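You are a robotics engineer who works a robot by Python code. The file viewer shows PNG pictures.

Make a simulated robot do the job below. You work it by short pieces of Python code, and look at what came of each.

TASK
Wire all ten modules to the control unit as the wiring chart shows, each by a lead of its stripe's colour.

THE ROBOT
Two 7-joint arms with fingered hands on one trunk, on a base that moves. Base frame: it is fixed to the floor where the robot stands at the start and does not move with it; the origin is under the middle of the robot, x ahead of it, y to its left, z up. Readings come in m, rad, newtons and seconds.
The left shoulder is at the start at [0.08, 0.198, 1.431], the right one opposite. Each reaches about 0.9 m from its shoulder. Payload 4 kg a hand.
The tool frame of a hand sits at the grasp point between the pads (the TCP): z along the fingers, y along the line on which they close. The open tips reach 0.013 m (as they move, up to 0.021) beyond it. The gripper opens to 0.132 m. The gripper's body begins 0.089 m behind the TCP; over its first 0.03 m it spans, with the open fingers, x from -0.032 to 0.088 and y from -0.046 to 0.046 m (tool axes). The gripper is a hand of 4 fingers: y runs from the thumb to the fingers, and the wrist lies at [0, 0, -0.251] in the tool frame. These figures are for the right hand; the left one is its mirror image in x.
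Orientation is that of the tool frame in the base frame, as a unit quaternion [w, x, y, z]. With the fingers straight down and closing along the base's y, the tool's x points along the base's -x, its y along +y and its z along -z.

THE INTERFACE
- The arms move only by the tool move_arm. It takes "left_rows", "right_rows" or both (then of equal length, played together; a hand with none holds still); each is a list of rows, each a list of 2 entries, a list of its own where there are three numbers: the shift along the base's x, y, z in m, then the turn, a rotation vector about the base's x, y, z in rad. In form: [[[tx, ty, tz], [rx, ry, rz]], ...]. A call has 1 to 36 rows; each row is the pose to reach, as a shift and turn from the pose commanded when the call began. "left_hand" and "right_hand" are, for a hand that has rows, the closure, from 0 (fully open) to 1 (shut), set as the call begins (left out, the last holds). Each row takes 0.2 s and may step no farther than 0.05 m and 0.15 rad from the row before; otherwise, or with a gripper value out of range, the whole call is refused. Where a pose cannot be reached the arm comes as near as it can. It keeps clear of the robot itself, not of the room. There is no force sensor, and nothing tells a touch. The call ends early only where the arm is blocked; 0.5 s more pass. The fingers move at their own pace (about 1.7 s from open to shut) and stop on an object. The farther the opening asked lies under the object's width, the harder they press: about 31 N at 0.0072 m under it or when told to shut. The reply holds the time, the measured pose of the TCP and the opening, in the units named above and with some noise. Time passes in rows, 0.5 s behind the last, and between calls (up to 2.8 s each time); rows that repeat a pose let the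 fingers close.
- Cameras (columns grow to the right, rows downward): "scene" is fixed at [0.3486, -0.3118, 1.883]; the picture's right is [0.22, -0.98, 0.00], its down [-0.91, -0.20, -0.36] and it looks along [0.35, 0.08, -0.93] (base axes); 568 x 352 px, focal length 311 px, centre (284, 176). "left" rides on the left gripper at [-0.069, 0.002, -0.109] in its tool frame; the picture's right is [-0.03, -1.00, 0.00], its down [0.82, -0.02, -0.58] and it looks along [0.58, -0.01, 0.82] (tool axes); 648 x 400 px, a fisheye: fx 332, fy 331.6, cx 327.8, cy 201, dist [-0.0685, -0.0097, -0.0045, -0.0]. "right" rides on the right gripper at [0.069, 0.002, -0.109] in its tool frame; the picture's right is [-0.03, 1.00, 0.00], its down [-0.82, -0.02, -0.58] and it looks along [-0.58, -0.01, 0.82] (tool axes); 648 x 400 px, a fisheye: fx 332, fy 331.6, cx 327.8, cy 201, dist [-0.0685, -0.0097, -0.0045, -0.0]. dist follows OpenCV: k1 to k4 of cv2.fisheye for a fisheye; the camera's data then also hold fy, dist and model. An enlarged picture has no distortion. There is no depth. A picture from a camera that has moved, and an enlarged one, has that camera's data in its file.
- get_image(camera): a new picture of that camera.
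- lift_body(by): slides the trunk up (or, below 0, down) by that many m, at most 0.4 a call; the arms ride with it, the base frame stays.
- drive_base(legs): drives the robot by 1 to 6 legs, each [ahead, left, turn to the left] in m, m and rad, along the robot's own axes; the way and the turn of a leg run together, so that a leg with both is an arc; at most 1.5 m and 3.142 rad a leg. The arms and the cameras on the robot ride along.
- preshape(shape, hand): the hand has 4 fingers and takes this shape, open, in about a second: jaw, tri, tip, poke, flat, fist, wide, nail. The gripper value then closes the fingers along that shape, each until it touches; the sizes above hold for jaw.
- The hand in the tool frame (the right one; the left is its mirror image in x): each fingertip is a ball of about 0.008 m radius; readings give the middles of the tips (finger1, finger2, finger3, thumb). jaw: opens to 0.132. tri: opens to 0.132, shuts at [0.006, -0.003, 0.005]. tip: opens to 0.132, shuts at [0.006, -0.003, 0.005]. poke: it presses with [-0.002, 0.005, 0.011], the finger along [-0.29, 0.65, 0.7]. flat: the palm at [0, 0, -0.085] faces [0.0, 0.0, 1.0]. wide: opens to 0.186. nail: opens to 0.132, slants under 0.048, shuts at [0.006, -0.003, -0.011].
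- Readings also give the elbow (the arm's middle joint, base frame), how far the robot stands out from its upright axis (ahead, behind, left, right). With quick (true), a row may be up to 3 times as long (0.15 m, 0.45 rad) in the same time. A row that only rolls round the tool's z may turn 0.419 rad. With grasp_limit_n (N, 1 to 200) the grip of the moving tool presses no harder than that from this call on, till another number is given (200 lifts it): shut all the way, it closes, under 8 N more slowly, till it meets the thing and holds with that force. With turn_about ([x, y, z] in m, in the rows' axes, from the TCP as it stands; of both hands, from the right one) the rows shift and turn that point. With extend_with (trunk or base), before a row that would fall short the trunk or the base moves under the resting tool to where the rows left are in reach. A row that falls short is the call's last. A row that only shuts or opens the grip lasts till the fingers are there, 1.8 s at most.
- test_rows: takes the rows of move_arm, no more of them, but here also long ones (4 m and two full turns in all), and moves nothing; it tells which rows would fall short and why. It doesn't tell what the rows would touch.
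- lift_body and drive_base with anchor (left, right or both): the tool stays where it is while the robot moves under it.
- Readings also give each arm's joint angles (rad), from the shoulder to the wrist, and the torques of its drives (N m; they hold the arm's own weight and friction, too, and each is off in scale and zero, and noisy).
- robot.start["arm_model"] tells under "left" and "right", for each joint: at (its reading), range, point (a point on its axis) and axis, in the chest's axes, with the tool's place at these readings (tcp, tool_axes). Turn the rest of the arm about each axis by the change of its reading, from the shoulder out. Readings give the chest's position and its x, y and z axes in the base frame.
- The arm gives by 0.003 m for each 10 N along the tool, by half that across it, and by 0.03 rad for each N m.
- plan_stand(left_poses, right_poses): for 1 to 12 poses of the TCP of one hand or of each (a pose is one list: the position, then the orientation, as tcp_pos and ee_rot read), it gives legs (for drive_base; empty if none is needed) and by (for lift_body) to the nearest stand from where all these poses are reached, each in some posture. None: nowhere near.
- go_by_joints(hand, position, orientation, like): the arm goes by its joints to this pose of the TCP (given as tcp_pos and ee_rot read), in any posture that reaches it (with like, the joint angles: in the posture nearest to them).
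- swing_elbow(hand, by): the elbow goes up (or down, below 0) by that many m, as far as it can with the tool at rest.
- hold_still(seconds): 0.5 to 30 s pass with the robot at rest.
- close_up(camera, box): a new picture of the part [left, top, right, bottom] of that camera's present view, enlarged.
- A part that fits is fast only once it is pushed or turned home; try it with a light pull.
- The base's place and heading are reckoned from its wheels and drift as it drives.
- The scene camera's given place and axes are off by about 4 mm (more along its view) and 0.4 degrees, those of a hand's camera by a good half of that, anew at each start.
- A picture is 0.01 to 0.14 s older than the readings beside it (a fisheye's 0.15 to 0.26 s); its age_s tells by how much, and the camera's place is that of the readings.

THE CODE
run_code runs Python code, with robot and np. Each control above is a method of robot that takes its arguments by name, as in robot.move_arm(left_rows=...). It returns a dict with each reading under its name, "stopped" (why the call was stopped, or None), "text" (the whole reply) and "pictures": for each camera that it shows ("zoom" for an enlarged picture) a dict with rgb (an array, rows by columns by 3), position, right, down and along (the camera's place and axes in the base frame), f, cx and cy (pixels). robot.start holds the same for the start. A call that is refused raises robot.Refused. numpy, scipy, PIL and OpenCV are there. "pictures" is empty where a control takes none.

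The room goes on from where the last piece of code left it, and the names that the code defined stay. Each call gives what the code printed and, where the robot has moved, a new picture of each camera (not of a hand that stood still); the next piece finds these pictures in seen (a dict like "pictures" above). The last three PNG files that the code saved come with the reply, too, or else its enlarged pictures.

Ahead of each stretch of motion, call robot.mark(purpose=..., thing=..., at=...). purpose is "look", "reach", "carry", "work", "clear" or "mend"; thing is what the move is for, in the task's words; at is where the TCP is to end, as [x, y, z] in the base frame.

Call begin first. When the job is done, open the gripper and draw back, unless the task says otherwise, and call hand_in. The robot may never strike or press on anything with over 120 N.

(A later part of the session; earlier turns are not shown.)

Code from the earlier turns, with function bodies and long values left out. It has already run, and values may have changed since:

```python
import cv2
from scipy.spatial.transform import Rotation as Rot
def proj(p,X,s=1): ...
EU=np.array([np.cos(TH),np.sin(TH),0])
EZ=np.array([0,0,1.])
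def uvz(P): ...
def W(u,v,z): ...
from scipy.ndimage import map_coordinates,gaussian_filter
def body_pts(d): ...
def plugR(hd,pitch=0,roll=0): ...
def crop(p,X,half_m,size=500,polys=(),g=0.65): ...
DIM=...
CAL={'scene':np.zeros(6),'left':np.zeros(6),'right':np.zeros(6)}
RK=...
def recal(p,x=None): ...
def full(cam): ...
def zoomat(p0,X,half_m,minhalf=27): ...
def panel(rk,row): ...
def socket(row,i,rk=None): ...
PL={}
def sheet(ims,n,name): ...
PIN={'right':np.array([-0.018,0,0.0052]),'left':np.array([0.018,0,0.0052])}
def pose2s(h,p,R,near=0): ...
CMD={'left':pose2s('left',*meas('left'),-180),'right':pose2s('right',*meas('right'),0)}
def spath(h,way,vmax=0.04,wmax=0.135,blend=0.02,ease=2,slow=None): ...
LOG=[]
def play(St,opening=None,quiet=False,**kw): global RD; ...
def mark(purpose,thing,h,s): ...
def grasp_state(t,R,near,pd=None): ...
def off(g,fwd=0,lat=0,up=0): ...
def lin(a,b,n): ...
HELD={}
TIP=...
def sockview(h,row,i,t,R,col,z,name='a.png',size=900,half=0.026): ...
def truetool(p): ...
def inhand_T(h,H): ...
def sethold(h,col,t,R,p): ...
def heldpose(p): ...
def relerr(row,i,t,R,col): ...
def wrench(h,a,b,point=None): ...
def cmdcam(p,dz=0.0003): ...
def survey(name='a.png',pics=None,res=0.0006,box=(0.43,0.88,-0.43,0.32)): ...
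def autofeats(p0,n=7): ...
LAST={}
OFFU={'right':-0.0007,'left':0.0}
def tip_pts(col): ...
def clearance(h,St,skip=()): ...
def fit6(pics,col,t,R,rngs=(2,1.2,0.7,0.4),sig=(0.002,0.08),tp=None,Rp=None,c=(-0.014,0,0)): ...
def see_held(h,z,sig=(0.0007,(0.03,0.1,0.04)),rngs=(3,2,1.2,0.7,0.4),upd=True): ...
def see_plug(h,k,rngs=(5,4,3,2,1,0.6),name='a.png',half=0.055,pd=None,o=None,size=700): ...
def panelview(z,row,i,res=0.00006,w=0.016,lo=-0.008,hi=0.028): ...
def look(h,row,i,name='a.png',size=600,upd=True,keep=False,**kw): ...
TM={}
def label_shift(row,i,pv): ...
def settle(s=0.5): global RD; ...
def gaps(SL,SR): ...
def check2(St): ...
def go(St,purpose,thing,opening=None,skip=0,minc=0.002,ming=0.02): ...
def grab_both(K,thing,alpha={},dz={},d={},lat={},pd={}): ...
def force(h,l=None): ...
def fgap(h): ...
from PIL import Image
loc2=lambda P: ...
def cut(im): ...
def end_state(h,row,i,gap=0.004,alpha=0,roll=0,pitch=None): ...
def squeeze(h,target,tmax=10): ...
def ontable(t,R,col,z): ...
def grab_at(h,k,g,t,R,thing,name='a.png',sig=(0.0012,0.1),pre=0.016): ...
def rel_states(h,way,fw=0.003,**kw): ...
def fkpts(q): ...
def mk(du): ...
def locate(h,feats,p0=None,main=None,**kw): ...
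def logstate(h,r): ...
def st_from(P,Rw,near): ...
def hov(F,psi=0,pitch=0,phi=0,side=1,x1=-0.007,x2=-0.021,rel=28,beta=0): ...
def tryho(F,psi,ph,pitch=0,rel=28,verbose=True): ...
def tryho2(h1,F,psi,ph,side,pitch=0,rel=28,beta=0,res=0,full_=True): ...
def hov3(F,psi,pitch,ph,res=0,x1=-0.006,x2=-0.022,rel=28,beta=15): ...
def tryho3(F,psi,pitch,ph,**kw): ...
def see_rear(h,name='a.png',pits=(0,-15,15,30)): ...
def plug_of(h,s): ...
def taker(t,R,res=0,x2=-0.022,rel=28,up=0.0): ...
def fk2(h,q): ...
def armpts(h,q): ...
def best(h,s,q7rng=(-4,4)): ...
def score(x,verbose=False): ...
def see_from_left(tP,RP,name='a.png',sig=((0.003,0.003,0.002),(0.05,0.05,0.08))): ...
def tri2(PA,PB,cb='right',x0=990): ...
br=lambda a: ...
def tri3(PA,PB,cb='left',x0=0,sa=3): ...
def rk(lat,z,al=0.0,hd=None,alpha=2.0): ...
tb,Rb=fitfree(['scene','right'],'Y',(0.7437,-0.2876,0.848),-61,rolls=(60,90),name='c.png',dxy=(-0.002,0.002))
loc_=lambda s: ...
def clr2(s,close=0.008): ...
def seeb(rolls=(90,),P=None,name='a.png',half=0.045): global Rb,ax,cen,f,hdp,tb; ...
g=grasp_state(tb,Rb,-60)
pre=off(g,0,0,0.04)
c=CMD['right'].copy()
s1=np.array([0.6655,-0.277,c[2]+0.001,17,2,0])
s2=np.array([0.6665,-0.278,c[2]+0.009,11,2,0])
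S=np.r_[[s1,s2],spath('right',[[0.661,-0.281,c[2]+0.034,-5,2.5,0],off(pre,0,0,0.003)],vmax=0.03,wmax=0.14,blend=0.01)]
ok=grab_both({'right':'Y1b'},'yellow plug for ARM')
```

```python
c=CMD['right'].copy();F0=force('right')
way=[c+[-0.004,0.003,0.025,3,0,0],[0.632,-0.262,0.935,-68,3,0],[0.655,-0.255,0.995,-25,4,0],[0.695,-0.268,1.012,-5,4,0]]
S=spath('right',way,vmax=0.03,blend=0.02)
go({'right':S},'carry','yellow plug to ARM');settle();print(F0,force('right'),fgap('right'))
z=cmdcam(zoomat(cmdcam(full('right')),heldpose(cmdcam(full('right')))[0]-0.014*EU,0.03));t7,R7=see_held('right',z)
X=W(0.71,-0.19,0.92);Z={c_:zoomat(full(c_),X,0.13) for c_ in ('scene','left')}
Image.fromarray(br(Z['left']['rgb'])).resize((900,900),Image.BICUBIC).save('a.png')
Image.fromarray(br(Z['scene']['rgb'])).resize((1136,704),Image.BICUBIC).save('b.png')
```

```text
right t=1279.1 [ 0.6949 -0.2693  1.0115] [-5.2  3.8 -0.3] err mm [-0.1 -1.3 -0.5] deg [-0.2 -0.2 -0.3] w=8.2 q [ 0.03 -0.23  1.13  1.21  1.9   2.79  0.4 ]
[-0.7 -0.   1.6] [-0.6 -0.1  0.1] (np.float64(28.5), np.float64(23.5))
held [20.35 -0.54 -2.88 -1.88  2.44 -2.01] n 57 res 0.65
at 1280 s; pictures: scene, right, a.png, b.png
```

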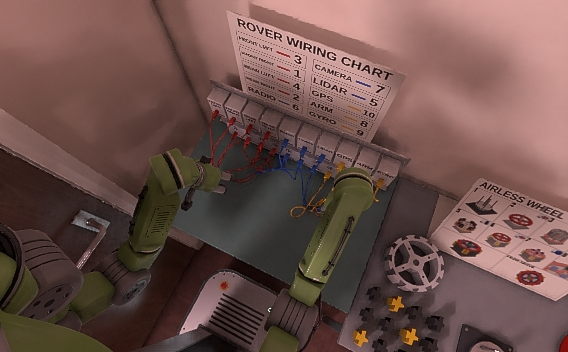

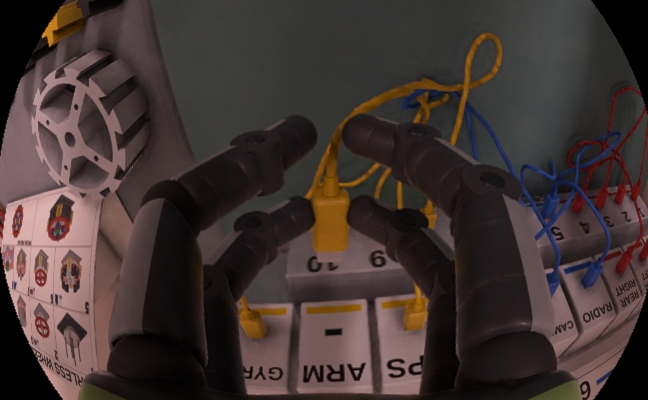

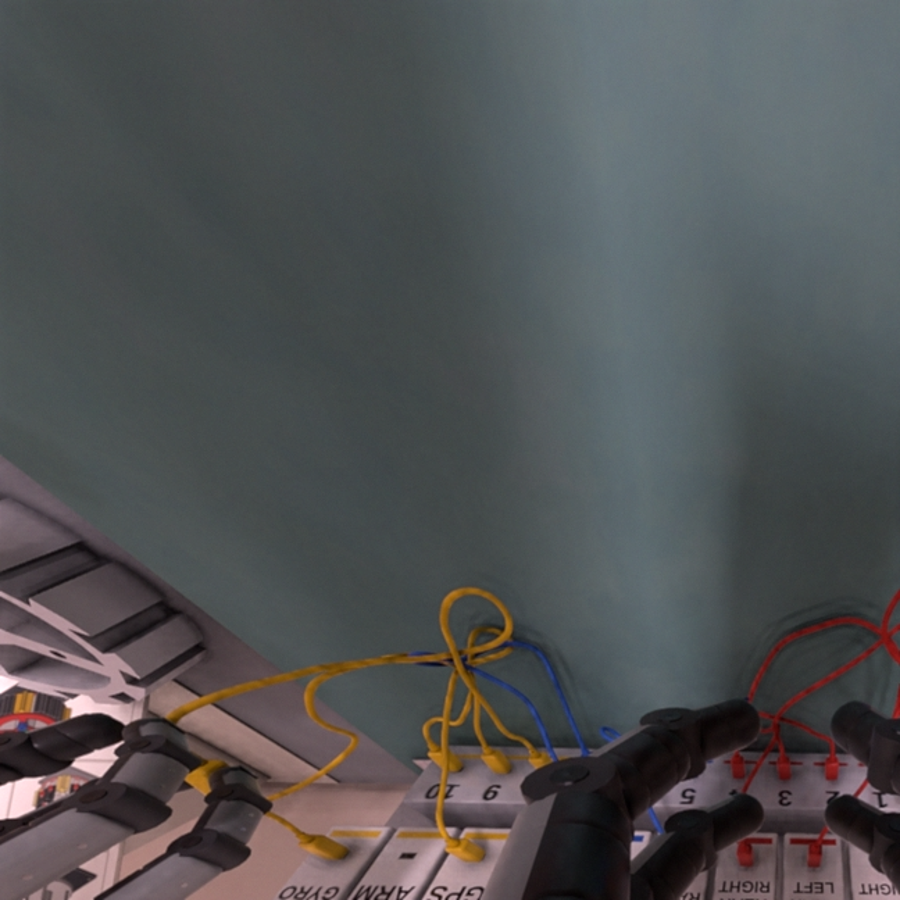

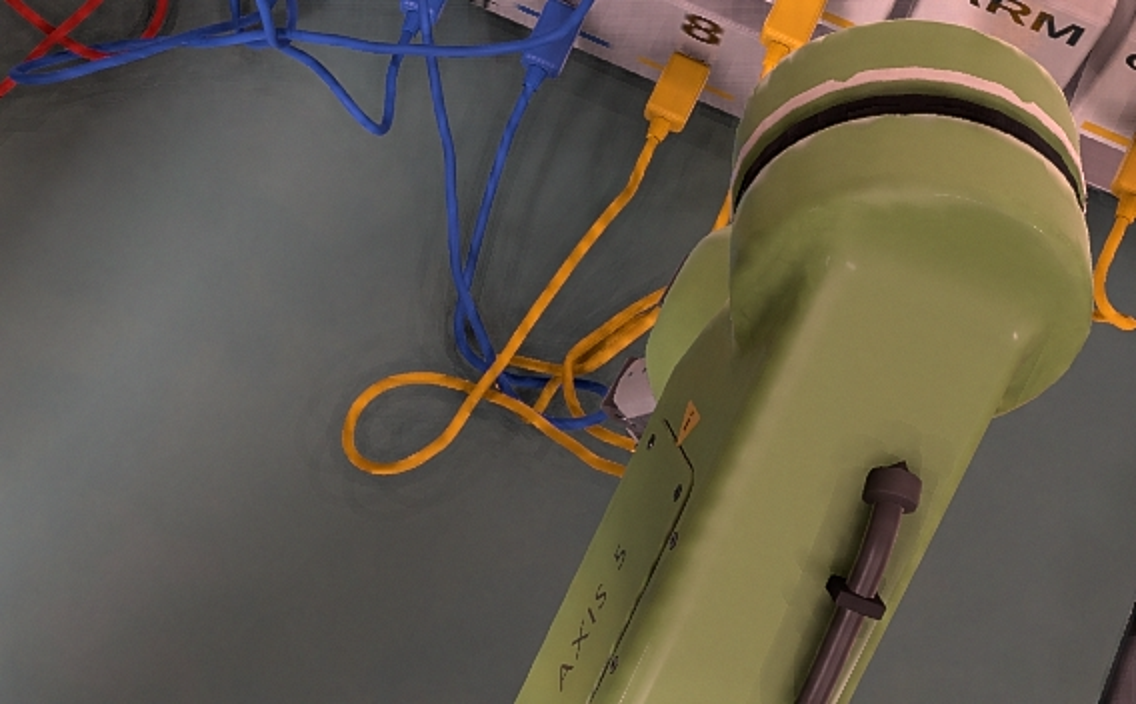

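```python
for l in LOG[-5:]:
    y=np.array(l['right_fingertips'])[:,1]*1000;print(l['time'],y.round(1),l['right_width'])
sE=end_state('right',1,9,gap=0.005,alpha=3.5);print(sE.round(4))
S=spath('right',[sE+[-0.045,0.002,0.010,0,0,0],sE+[-0.012,0,0.001,0,0,0],sE],vmax=0.022,slow=(0.02,0.008))
print(len(S),clearance('right',S),clearance('right',[sE+[0.018,0,0,0,0,0]]))
```

```text
1273.1 [ 19.7  18.6 -20.4 -20.5] 0.0235
1274.5 [ 18.1  18.6 -20.4 -20.5] 0.0239
1275.6 [  5.1  12.3 -12.9  -7.7] 0.0104
1279.1 [ 11.6  14.1 -14.4 -11.9] 0.0082
1279.6 [ 11.6  14.1 -14.4 -11.9] 0.0084
[ 0.8098 -0.2854  0.9918  2.169   3.564   1.8899]
8 (0.0122, (1, 10), 7, 10) (0.0034, 'rack', 0, 12)
at 1280 s; pictures: none, as the robot has not moved
```

```python
go({'right':S},'carry','yellow plug to ARM',{'right':0.001});settle();print(force('right'),fgap('right'),LOG[-1]['right_width'])
look('right',1,9)
X=W(0.75,-0.2,0.93);Z={c_:zoomat(full(c_),X,0.13) for c_ in ('scene','left')}
Image.fromarray(br(Z['left']['rgb'])).resize((900,900),Image.BICUBIC).save('b.png')
```

```text
right t=1281.8 [ 0.8094 -0.2872  0.9904] [2.2 3.5 1.9] err mm [-0.4 -1.8 -1.4] deg [ 0.  -0.1  0. ] w=2.6 q [0.08 0.35 0.63 0.99 2.23 2.46 0.51]
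[-0.4 -0.  -0. ] (np.float64(25.6), np.float64(9.5)) 0.0026
locate [-0.3 -0.1 -0.3] +- [0.95 0.47 0.85] [-0.3  0.5 -0. ] h1.9:16/1.0
held [21.06 -0.42  2.51 -3.23 15.53 -1.14] n 54 res 0.48
tip: ahead -3.20 left -4.38 up 6.97 | front face: ahead -11.70 left -4.11 up 4.03 | yaw -1.8 pitch 19.1 roll 1.0
hand-CMD [ 0.9 -2.6 -1.4  0.   0.1 -0.1]
at 1282 s; pictures: scene, right, a.png, b.png
```

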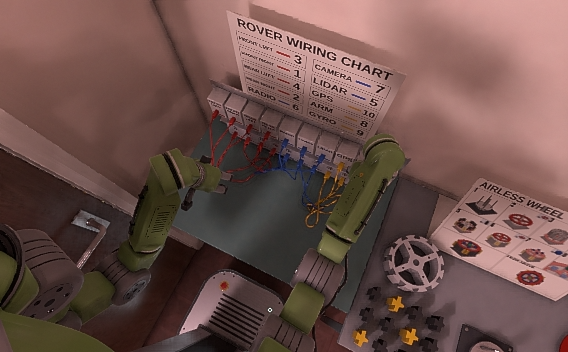

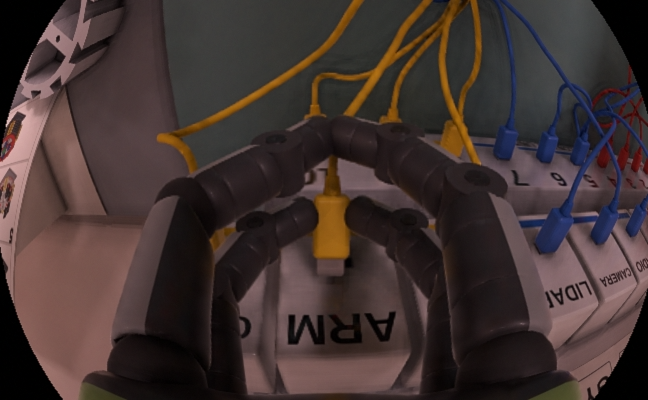

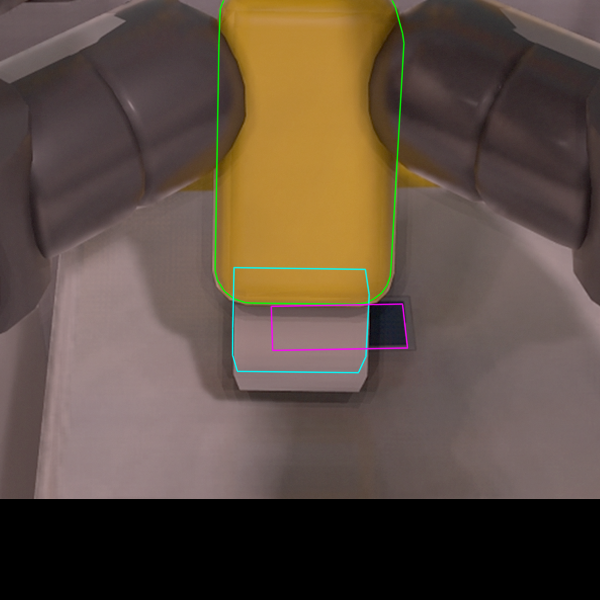

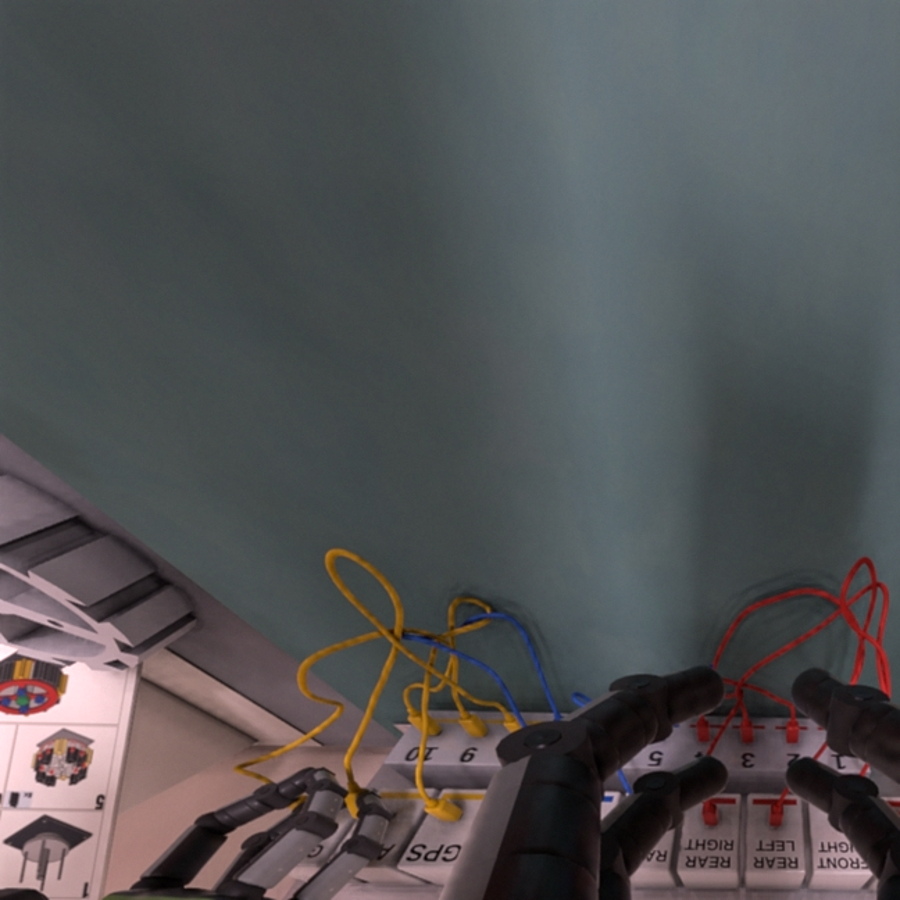

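```python
h='right';L=LAST[h];p0=full(h);t,R=heldpose(p0)
zr=zoomat(p0,t-0.008*R[:,0],0.03);zl=cmdcam(zoomat(cmdcam(full('left')),t-0.008*R[:,0],0.04))
H0=HELD[h];t,R=heldpose(zr);c=H0['R'].T@(PIN[h]-H0['t']);print(c*1000);ims=[];RES=[]
for dp in (0,6,12,18):
    R1=R@Rot.from_rotvec([0,-np.radians(dp),0]).as_matrix()
    o=fit6([zr],'Y',t+R@c-R1@c,R1,(2,1.2,0.7,0.4),(0.002,(0.03,0.01,0.04)),c=c);RES.append(o)
    pt,Rt=truetool(zr);print(dp,inhand_T(h,dict(t=Rt.T@(o[0]-pt),R=Rt.T@o[1])),o[2],round(o[3],2))
    ims.append(crop(zr,t-0.008*R[:,0],0.026,495,[(o[0]+body_pts(DIM['Y'])@o[1].T,(0,255,0),True),(o[0]+tip_pts('Y')@o[1].T,(0,255,255),True)]))
sheet(ims,4,'a.png')
Image.fromarray(br(crop(zl,t-0.008*R[:,0],0.04,900,[(o[0]+body_pts(DIM['Y'])@o[1].T,(0,255,0),True) for o in (RES[0],RES[2])]))).save('b.png')
zs=zoomat(full('scene'),t,0.04);Image.fromarray(br(crop(zs,t,0.04,700,[]))).save('c.png')
```

```text
[-20.9573  -0.832    3.2079]
0 [20.94 -0.45  2.7  -3.4  15.57 -1.13] 53 0.36
6 [20.79 -0.42  3.51 -3.25 21.54 -1.21] 57 0.34
12 [20.   -0.37  4.87 -3.07 27.41 -1.12] 55 0.47
18 [19.98 -0.36  5.5  -2.88 33.45 -1.46] 47 0.52
at 1282 s; pictures: a.png, b.png, c.png
```

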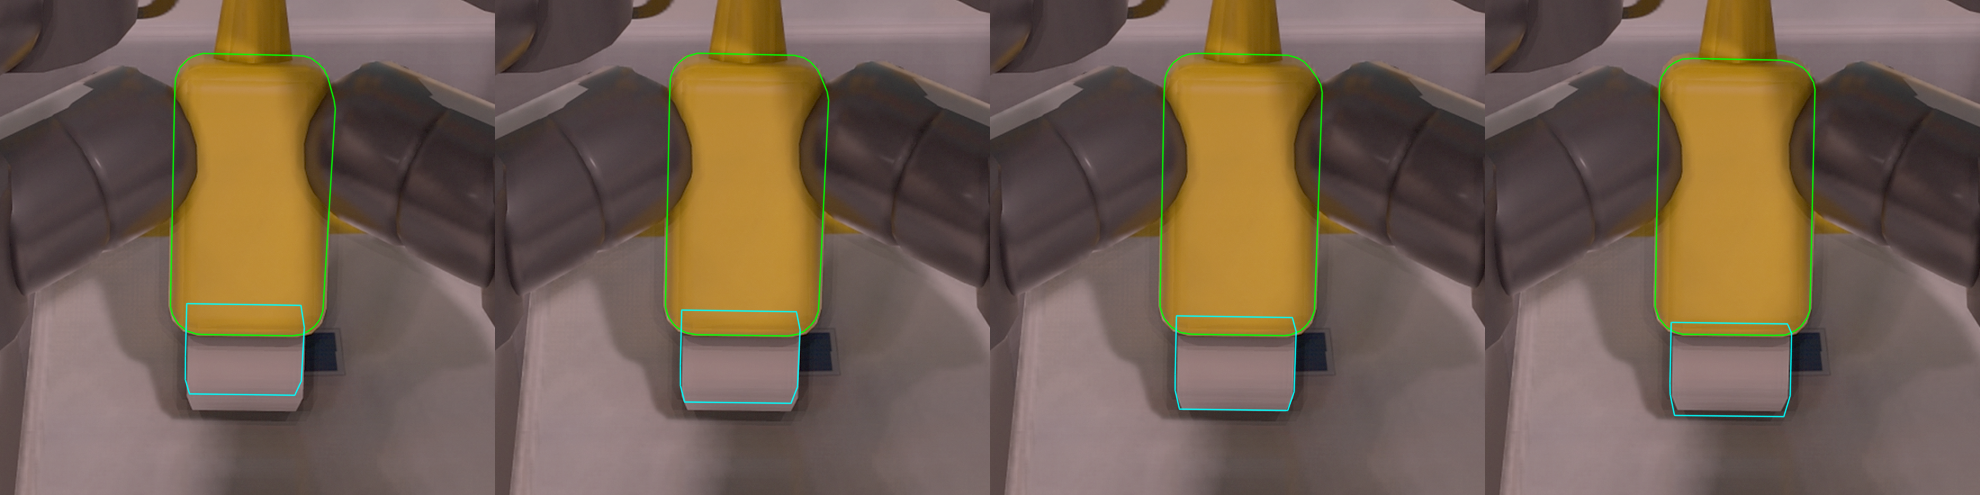

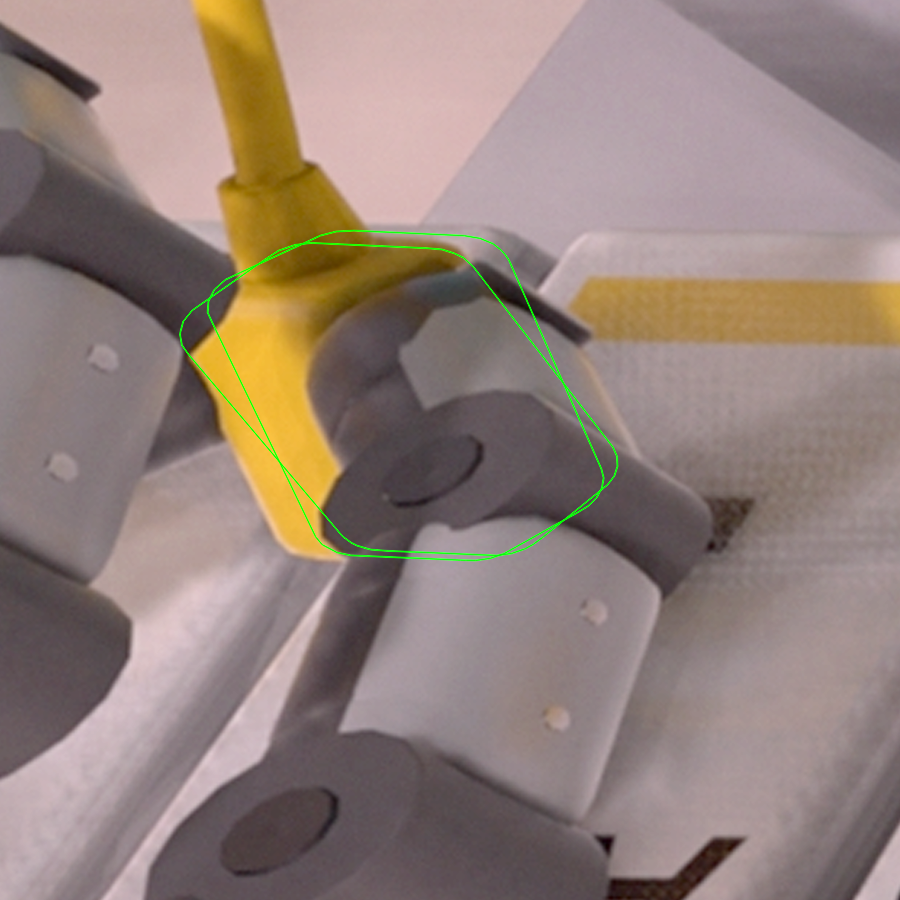

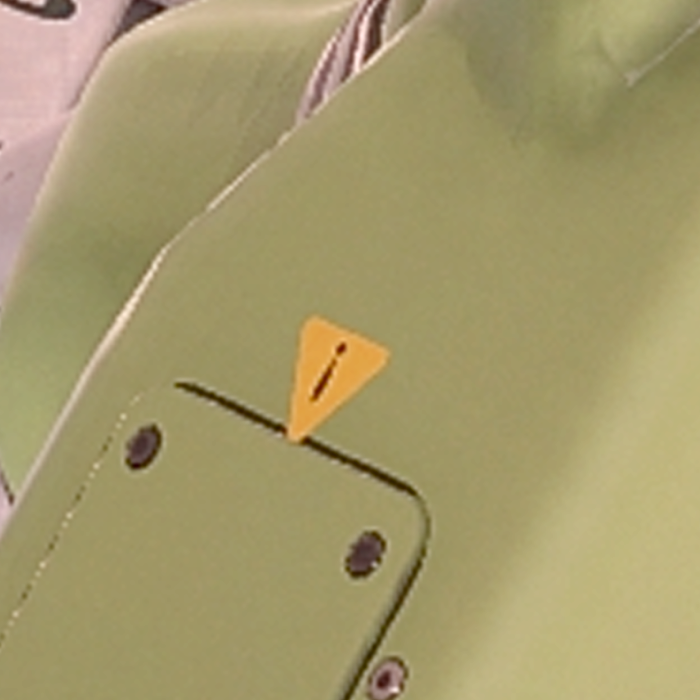

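```python
def bladerow(z,t,R):
    """offset (m, along the plug) of the seen tongue end from the modelled one"""
    T=TIP['Y'];xs=np.linspace(-0.004,0.004,81);g=cv2.cvtColor(z['rgb'],cv2.COLOR_RGB2GRAY).astype(float);pr=0
    for y in np.linspace(-0.004,0.004,9):
        uv=proj(z,np.array([t+R@[T['L']+x,y,T['h']/2-T['cz']] for x in xs]));pr=pr+map_coordinates(g,[uv[:,1],uv[:,0]],order=1)
    d=-np.gradient(gaussian_filter(pr/9,1.5));k=d.argmax();return xs[k],d[k]
def look2(h,row,i,dps=(-6,-3,0,3,6),name='a.png',blade=True):
    p0=full(h);t,R=heldpose(p0);z=zoomat(p0,[t-0.024*R[:,0],socket(row,i)],0.017)
    x,V=locate(h,[(row,i)]+[f for f in autofeats(p0) if f!=(row,i)],p0,main=((row,i),z));recal(z,CAL[h]+x)
    t,R=heldpose(z);H0=HELD[h];c=H0['R'].T@(PIN[h]-H0['t']);pt,Rt=truetool(z);res=[]
    for dp in dps:
        R1=R@Rot.from_rotvec([0,-np.radians(dp),0]).as_matrix();o=fit6([z],'Y',t+R@c-R1@c,R1,(2,1.2,0.7,0.4),((0.001,0.001,0.0007),(0.03,0.004,0.04)),c=c)
        b=bladerow(z,*o[:2]);res.append((o,b));H=dict(t=Rt.T@(o[0]-pt),R=Rt.T@o[1]);print(dp,inhand_T(h,H),'pinch',(H['R'].T@(PIN[h]-H['t'])*1000).round(1),o[2],round(o[3],2),'blade %.2f (%.1f)'%(b[0]*1000,b[1]))
    o=min(res,key=lambda r:abs(r[1][0]))[0] if blade else max(res,key=lambda r:r[0][2]-10*r[0][3])[0]
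    t,R=o[:2];sethold(h,'Y',t,R,z);HELD[h]['n']=o[2];a,f_,e=relerr(row,i,t,R,'Y');tp=pose2s(h,*truetool(z),CMD[h][3]);print('hand-CMD',np.round((tp-CMD[h])*[1000,1000,1000,1,1,1],1))
    zw=zoomat(p0,[socket(row,i)+0.018*EZ],0.022);recal(zw,CAL[h]+x);pv=cv2.cvtColor(panelview(zw,row,i,0.0001,0.02,0.009,0.042),cv2.COLOR_RGB2GRAY).astype(np.float32)
    if (row,i) in TM: print('label',label_shift(row,i,pv))
    im=sockview(h,row,i,t,R,'Y',z,name,800,0.024);base=LAST[h].get('base');LAST[h]=dict(t=t,R=R,z=z,a=a,f=f_,e=e,im=im,tp=tp,pv=pv,cmd=CMD[h].copy(),base=base)
sethold(h,'Y',RES[2][0],RES[2][1],zr);HELD[h]['n']=55
look2('right',1,9)
def tipstate(ahead,up,alpha,pitch=None,left=0.0):
    """CMD state for the tongue's end (centre) at the given place; pitch: plug's pitch if it pivots about the pinch"""
    L=LAST[h];o,n,l=panel(RK,1);B=np.array([n,l,EZ]).T;pin=W(*L['tp'][:3]);Pp=L['R'].T@(pin-L['t'])-[TIP['Y']['L'],0,0];e=L['e']
    pt=e[1]+alpha-L['cmd'][4] if pitch is None else pitch
    want=socket(1,9)+B@[ahead,left,up]+B@plugR(0,np.radians(pt),0)@Pp
    s=L['cmd'].copy();s[:3]+=uvz(want-pin);s[3]-=e[0];s[5]-=e[2];s[4]=alpha;return s
s=tipstate(-0.0035,0.0008,2.0);print(CMD[h].round(4),s.round(4),clearance(h,[s]))
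```

```text
locate [-0.3 -0.1 -0.3] +- [0.95 0.47 0.85] [-0.2  0.5 -0.1] h1.9:16/1.1
-6 [21.   -0.45  3.19 -3.17 21.42 -1.05] pinch [-20.7  -0.8   4.7] 56 0.33 blade 0.90 (11.6)
-3 [20.62 -0.43  3.87 -3.07 24.41 -1.07] pinch [-20.4  -0.8   5. ] 55 0.31 blade 0.50 (11.6)
0 [20.15 -0.4   4.62 -2.96 27.39 -1.02] pinch [-20.   -0.7   5.2] 55 0.41 blade 0.10 (11.6)
3 [19.61 -0.4   5.43 -2.81 30.37 -1.28] pinch [-19.7  -0.7   5.2] 51 0.86 blade -0.30 (11.8)
6 [19.6  -0.42  5.78 -3.01 33.38 -1.32] pinch [-19.5  -0.7   5.9] 45 0.84 blade -0.60 (11.8)
tip: ahead -5.00 left -4.45 up 10.75 | front face: ahead -12.72 left -4.18 up 6.12 | yaw -2.0 pitch 30.9 roll 1.3
hand-CMD [ 1.  -2.6 -1.4  0.   0.1 -0.1]
label (0.0, 0.0, 0.9982894062995911)
[ 0.8098 -0.2854  0.9918  2.169   3.564   1.8899] [ 0.811  -0.2818  0.9826  4.1846  2.      0.5992] (0.0112, (1, 8), 0, 2)
at 1282 s; pictures: a.png
```

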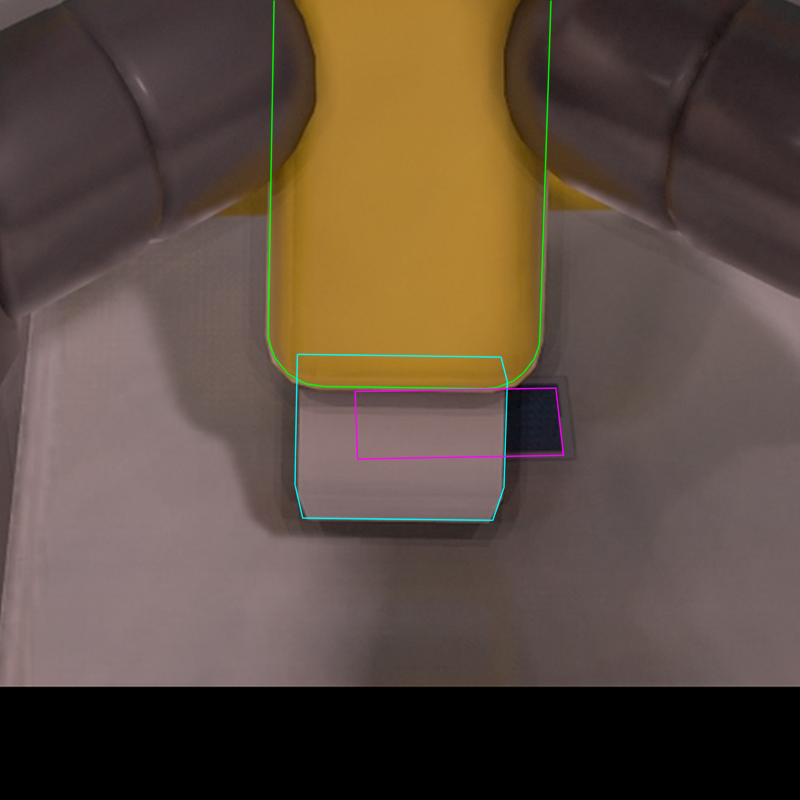

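```python
s[3]-=0.6
mark('work','yellow plug into ARM',h,s+[0.015,0,0.012,0,0,0])
play({h:lin(CMD[h],s,3)});settle();print(fgap(h))
look2('right',1,9,dps=(-2,0,2,4))
```

```text
right t=1283.4 [ 0.8108 -0.2839  0.9817] [3.3 1.9 0.6] err mm [-0.2 -2.2 -0.9] deg [-0.3 -0.1  0. ] w=2.6 q [0.06 0.38 0.61 0.95 2.22 2.44 0.51]
(np.float64(25.6), np.float64(9.5))
locate [0.2 0.1 0.2] +- [0.72 0.44 0.63] [ 0.1 -0.3  0.1] h1.9:18/0.1
-2 [20.6  -0.4   3.99 -3.08 25.39 -0.95] pinch [-20.3  -0.8   5.2] 51 0.4 blade 0.30 (13.3)
0 [20.25 -0.38  4.53 -3.01 27.38 -0.89] pinch [-20.1  -0.8   5.3] 51 0.52 blade 0.10 (13.7)
2 [19.9  -0.36  5.07 -2.9  29.37 -0.89] pinch [-19.8  -0.7   5.3] 50 0.71 blade -0.20 (13.6)
4 [19.81 -0.36  5.36 -2.83 31.37 -1.21] pinch [-19.7  -0.7   5.7] 45 0.86 blade -0.40 (13.8)
tip: ahead -3.27 left 0.05 up 2.01 | front face: ahead -11.10 left 0.07 up -2.42 | yaw -0.1 pitch 29.5 roll -0.1
hand-CMD [ 1.1 -2.5 -0.2 -0.1  0.2 -0. ]
label (0.0, 0.0005, 0.9408478140830994)
at 1284 s; pictures: scene, right, a.png
```

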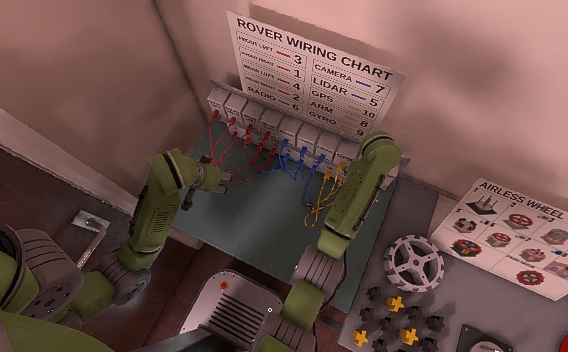

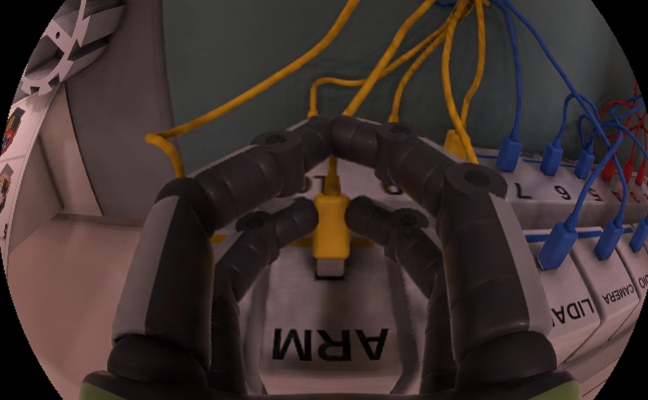

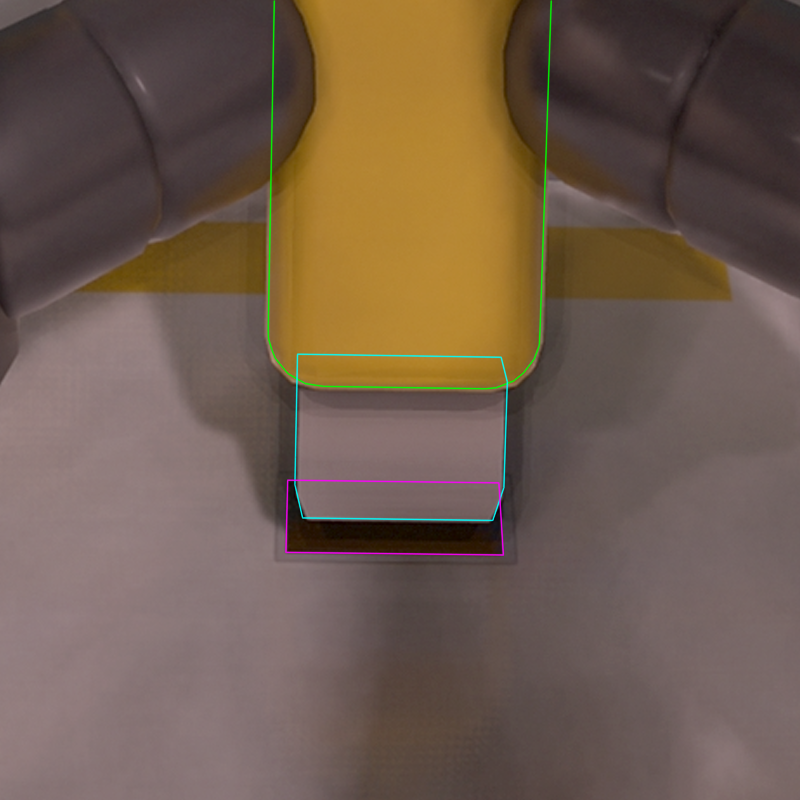

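```python
base=LOG[-1];OFFU[h]=float(np.clip(LAST[h]['tp'][0]-CMD[h][0],-0.003,0.002))
s1=tipstate(-0.002,0.0008,2.0);s2=tipstate(0.0016,0.0009,2.0)
play({h:[s1]+lin(s1,s2,2)});settle();print(wrench(h,base,LOG[-1])[0].round(1),fgap(h))
look2('right',1,9,dps=(-3,0,3),blade=False);LAST[h]['base']=base
```

```text
right t=1285.3 [ 0.816  -0.2834  0.9808] [3.3 1.9 0.6] err mm [ 0.1 -1.5 -0.7] deg [-0.4 -0.1 -0.1] w=2.6 q [0.06 0.4  0.58 0.94 2.23 2.43 0.52]
[1.4 0.5 0.6] (np.float64(25.6), np.float64(9.5))
locate [-0.1  0.  -0.1] +- [0.72 0.43 0.64] [-0.   0.1  0.1] h1.9:17/0.1
-3 [20.51 -0.52  3.38 -3.34 24.38 -1.13] pinch [-20.1  -0.8   5.4] 49 0.71 blade -0.60 (10.1)
0 [19.97 -0.48  4.21 -3.26 27.36 -1.02] pinch [-19.7  -0.8   5.4] 48 1.08 blade -1.00 (10.1)
3 [19.24 -0.59  5.25 -3.3  30.36 -0.89] pinch [-19.3  -0.6   5.2] 38 1.31 blade -1.30 (10.2)
tip: ahead 1.41 left 0.21 up -0.49 | front face: ahead -6.65 left 0.27 up -4.50 | yaw -0.4 pitch 26.4 roll -0.3
hand-CMD [ 0.4 -2.   0.1 -0.3  0.1 -0.1]
label (0.0, 0.0005, 0.9482920169830322)
at 1286 s; pictures: scene, right, a.png
```

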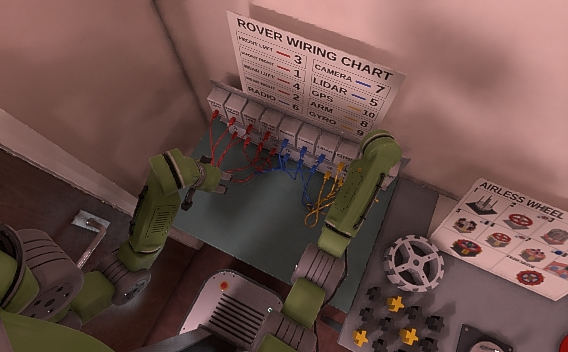

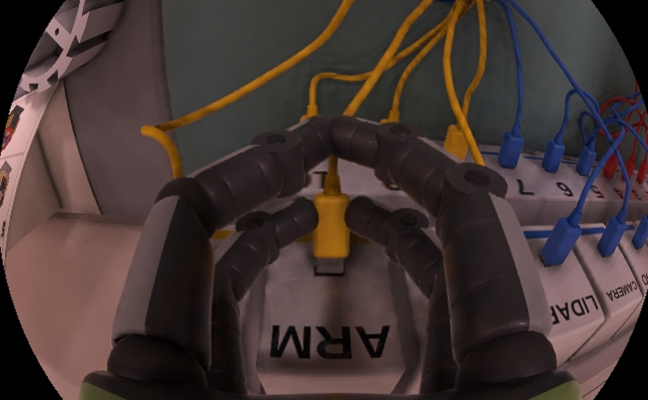

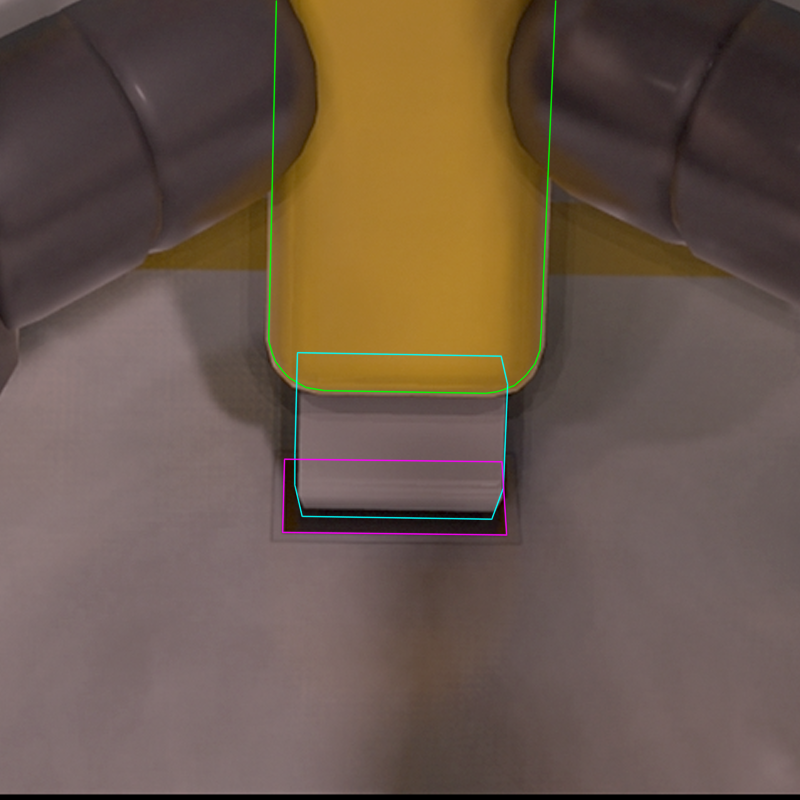

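```python
c0=CMD[h].copy()
def piv(p,d,zt,ex=0.0):
    p=np.radians(p);x=d-29.1*np.cos(p)-5.3*np.sin(p);z=zt-29.1*np.sin(p)+5.3*np.cos(p)
    return c0+np.array([x+26.35,0,z+9.96+ex,0,0,0])*0.001
S=[piv(30,2.0,1.3,0.4),piv(29,2.7,1.9,0.8),piv(25,3.2,1.9,1),piv(20,3.8,1.6,1),piv(15,4.2,1.3,1)]
play({h:S});print(wrench(h,base,LOG[-1])[0].round(1),fgap(h))
look2('right',1,9,dps=(-3,-6,-9,-12,-15),blade=False);LAST[h]['base']=base
```

```text
right t=1287.3 [ 0.8153 -0.2839  0.9914] [3.3 1.9 0.6] err mm [-1.7 -2.   0.1] deg [-0.4 -0.1 -0.1] w=2.6 q [0.06 0.41 0.61 0.93 2.2  2.46 0.5 ]
[2.9 1.2 0.2] (np.float64(20.0), np.float64(9.5))
locate [ 0.3  0.1 -0.6] +- [0.84 0.44 0.79] [ 0.2 -0.   0. ] h1.9:18/0.2
-3 [18.3  -0.73  0.59 -3.19 21.34 -1.45] pinch [-17.3  -0.4   6.1] 33 0.81 blade -3.90 (6.7)
-6 [18.9  -0.65 -0.36 -3.01 18.33 -1.24] pinch [-17.8  -0.5   6.3] 35 0.89 blade -3.60 (10.8)
-9 [19.49 -0.52 -1.31 -2.71 15.32 -1.08] pinch [-18.4  -0.5   6.4] 45 1.06 blade -3.20 (10.7)
-12 [19.93 -0.51 -2.11 -2.66 12.33 -0.73] pinch [-19.   -0.5   6.3] 48 0.73 blade -2.80 (10.6)
-15 [20.3  -0.52 -2.84 -2.66  9.33 -0.6 ] pinch [-19.6  -0.5   6.1] 51 0.52 blade -2.30 (10.6)
tip: ahead 3.01 left 0.32 up 0.37 | front face: ahead -5.81 left 0.27 up -1.40 | yaw 0.4 pitch 11.3 roll 0.2
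hand-CMD [ 0.1 -2.1 -0.5 -0.4  0.1 -0. ]
label (-0.0001, 0.0004, 0.9587868452072144)
at 1287 s; pictures: scene, right, a.png
```

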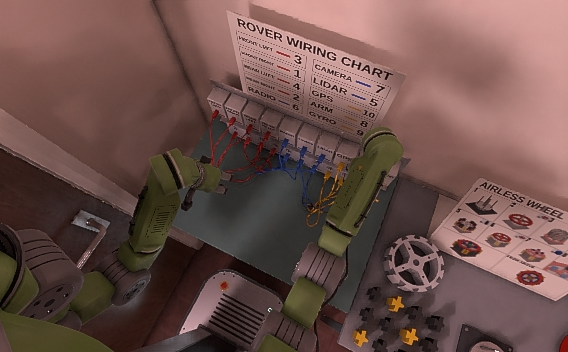

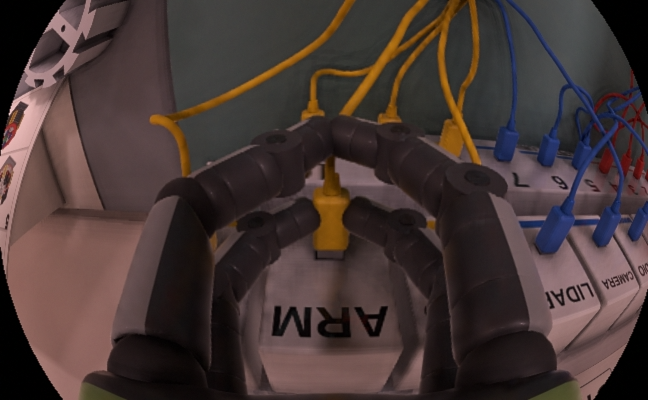

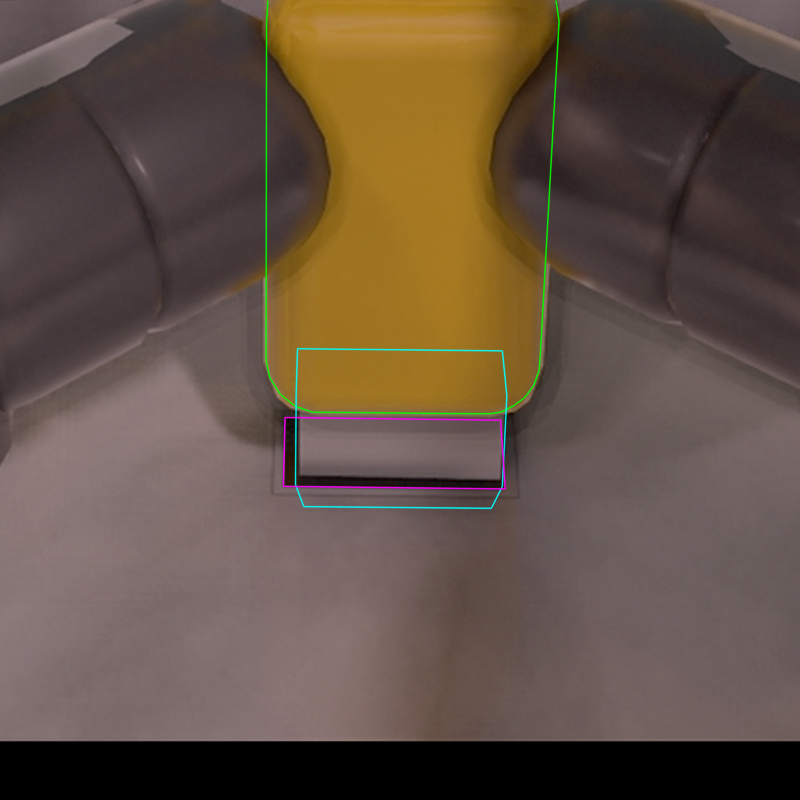

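```python
for l in LOG[-3:]:
    print(l['time'],(np.array(l['right_fingertips'])*1000).round(1).tolist(),l['right_width'])
look2('right',1,9,dps=(3,0,-3,-6),blade=False);LAST[h]['base']=base
t,R=LAST[h]['t'],LAST[h]['R'];zl=cmdcam(zoomat(cmdcam(full('left')),t-0.012*R[:,0],0.035))
Image.fromarray(br(crop(zl,t-0.012*R[:,0],0.035,800,[]))).save('b.png')
```

```text
1285.3 [[17.2, 4.5, 4.0], [-17.3, 13.6, 4.6], [-18.3, -12.0, 5.8], [19.6, -5.0, 3.4]] 0.0026
1285.8 [[17.2, 4.5, 4.0], [-17.3, 13.6, 4.6], [-18.3, -12.0, 5.8], [19.6, -5.0, 3.4]] 0.0026
1287.3 [[17.2, 4.5, 4.0], [-18.3, 9.6, 3.9], [-18.6, -10.4, 4.1], [19.6, -5.0, 3.4]] 0.0026
locate [ 0.3  0.1 -0.6] +- [0.86 0.44 0.8 ] [ 0.3 -0.  -0. ] h1.9:18/0.2
3 [20.25 -0.49 -2.46 -2.58 12.3  -0.18] pinch [-19.3  -0.4   6.7] 50 0.81 blade -2.80 (10.7)
0 [20.56 -0.5  -3.14 -2.56  9.31 -0.25] pinch [-19.8  -0.4   6.4] 54 0.52 blade -2.30 (10.7)
-3 [20.54 -0.5  -3.49 -2.55  6.34 -0.34] pinch [-20.   -0.4   5.7] 56 0.49 blade -1.70 (10.6)
-6 [20.39 -0.5  -3.71 -2.59  3.39 -0.25] pinch [-20.1  -0.4   4.9] 46 0.71 blade -1.10 (10.6)
tip: ahead 3.34 left 0.39 up -0.68 | front face: ahead -5.56 left 0.31 up -1.99 | yaw 0.5 pitch 8.4 roll 0.4
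hand-CMD [ 0.1 -2.1 -0.4 -0.4  0.1 -0. ]
label (-0.0001, 0.0004, 0.9582693576812744)
at 1287 s; pictures: a.png, b.png
```

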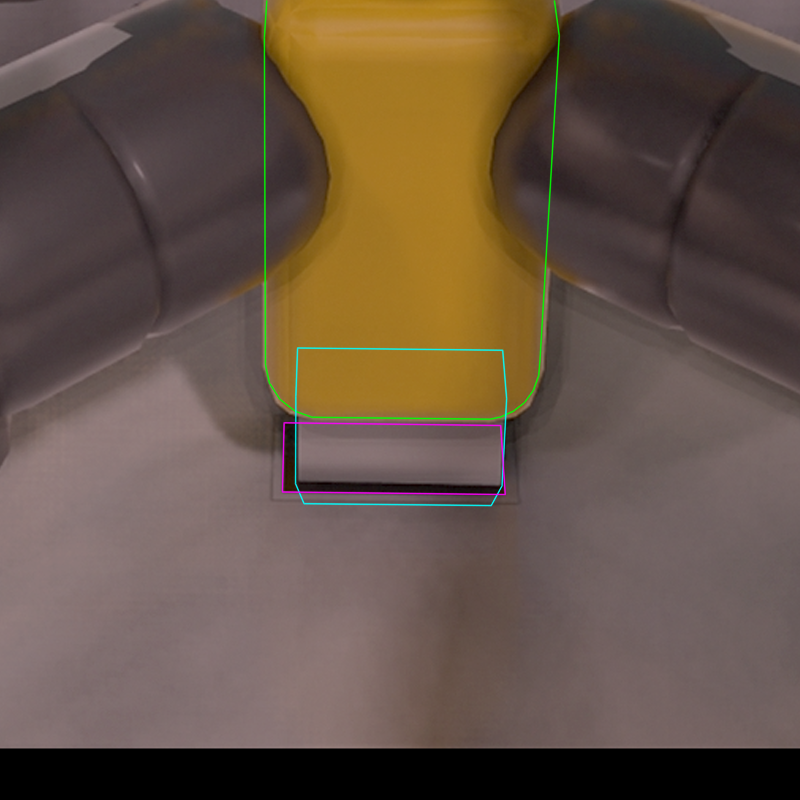

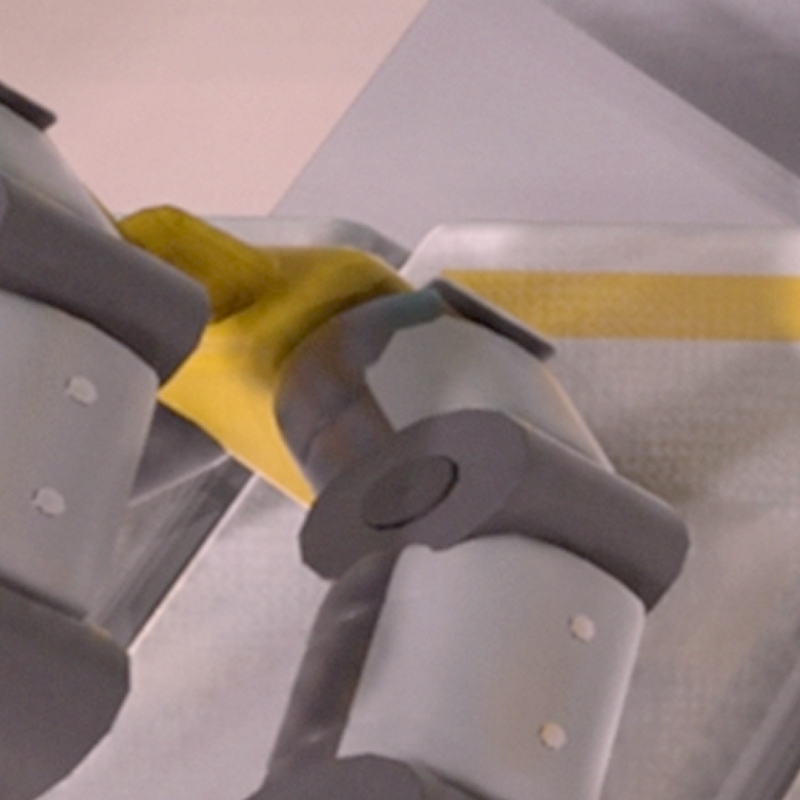

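```python
c1=CMD[h].copy()
S=[c1+np.array([dx*0.001,-0.0001,dz*0.001,0,da,0]) for dx,dz,da in((1.3,1.4,0.3),(2.8,2.6,0.7),(4.5,3.3,1.1),(6.0,3.5,1.5))]
play({h:S});print(wrench(h,base,LOG[-1])[0].round(1),fgap(h))
look2('right',1,9,dps=(0,-3,-6,-9),blade=False);LAST[h]['base']=base
```

```text
right t=1288.4 [ 0.8194 -0.2831  0.9933] [3.7 3.  0.7] err mm [-3.5 -1.1 -1.6] deg [ 0.  -0.5 -0. ] w=2.4 q [0.06 0.41 0.6  0.94 2.22 2.44 0.51]
[10.9  1.   1.6] (np.float64(20.0), np.float64(9.5))
locate [-0.   0.4 -0. ] +- [0.7  0.44 0.67] [0.1 0.  0.5] h1.9:15/0.2
0 [19.12 -0.49 -4.14 -0.96  6.32  0.64] pinch [-18.6   0.2   6.2] 40 0.67 blade -3.10 (1.7)
-3 [19.64 -0.48 -5.03 -0.72  3.32  0.8 ] pinch [-19.3   0.3   6.2] 38 0.76 blade -3.70 (8.0)
-6 [19.83 -0.48 -5.59 -0.68  0.34  0.65] pinch [-19.8   0.3   5.7] 46 0.52 blade -3.20 (7.8)
-9 [19.19 -0.49 -5.33 -0.89 -2.57  0.61] pinch [-19.4   0.2   4.5] 49 0.77 blade -2.50 (7.7)
tip: ahead 4.75 left 0.29 up -1.38 | front face: ahead -4.24 left -0.12 up -1.49 | yaw 2.6 pitch 0.7 roll 1.3
hand-CMD [-3.4 -2.5 -1.9 -0.  -0.2 -0.1]
label (0.0, 0.0001, 0.9666639566421509)
at 1288 s; pictures: scene, a.png
```

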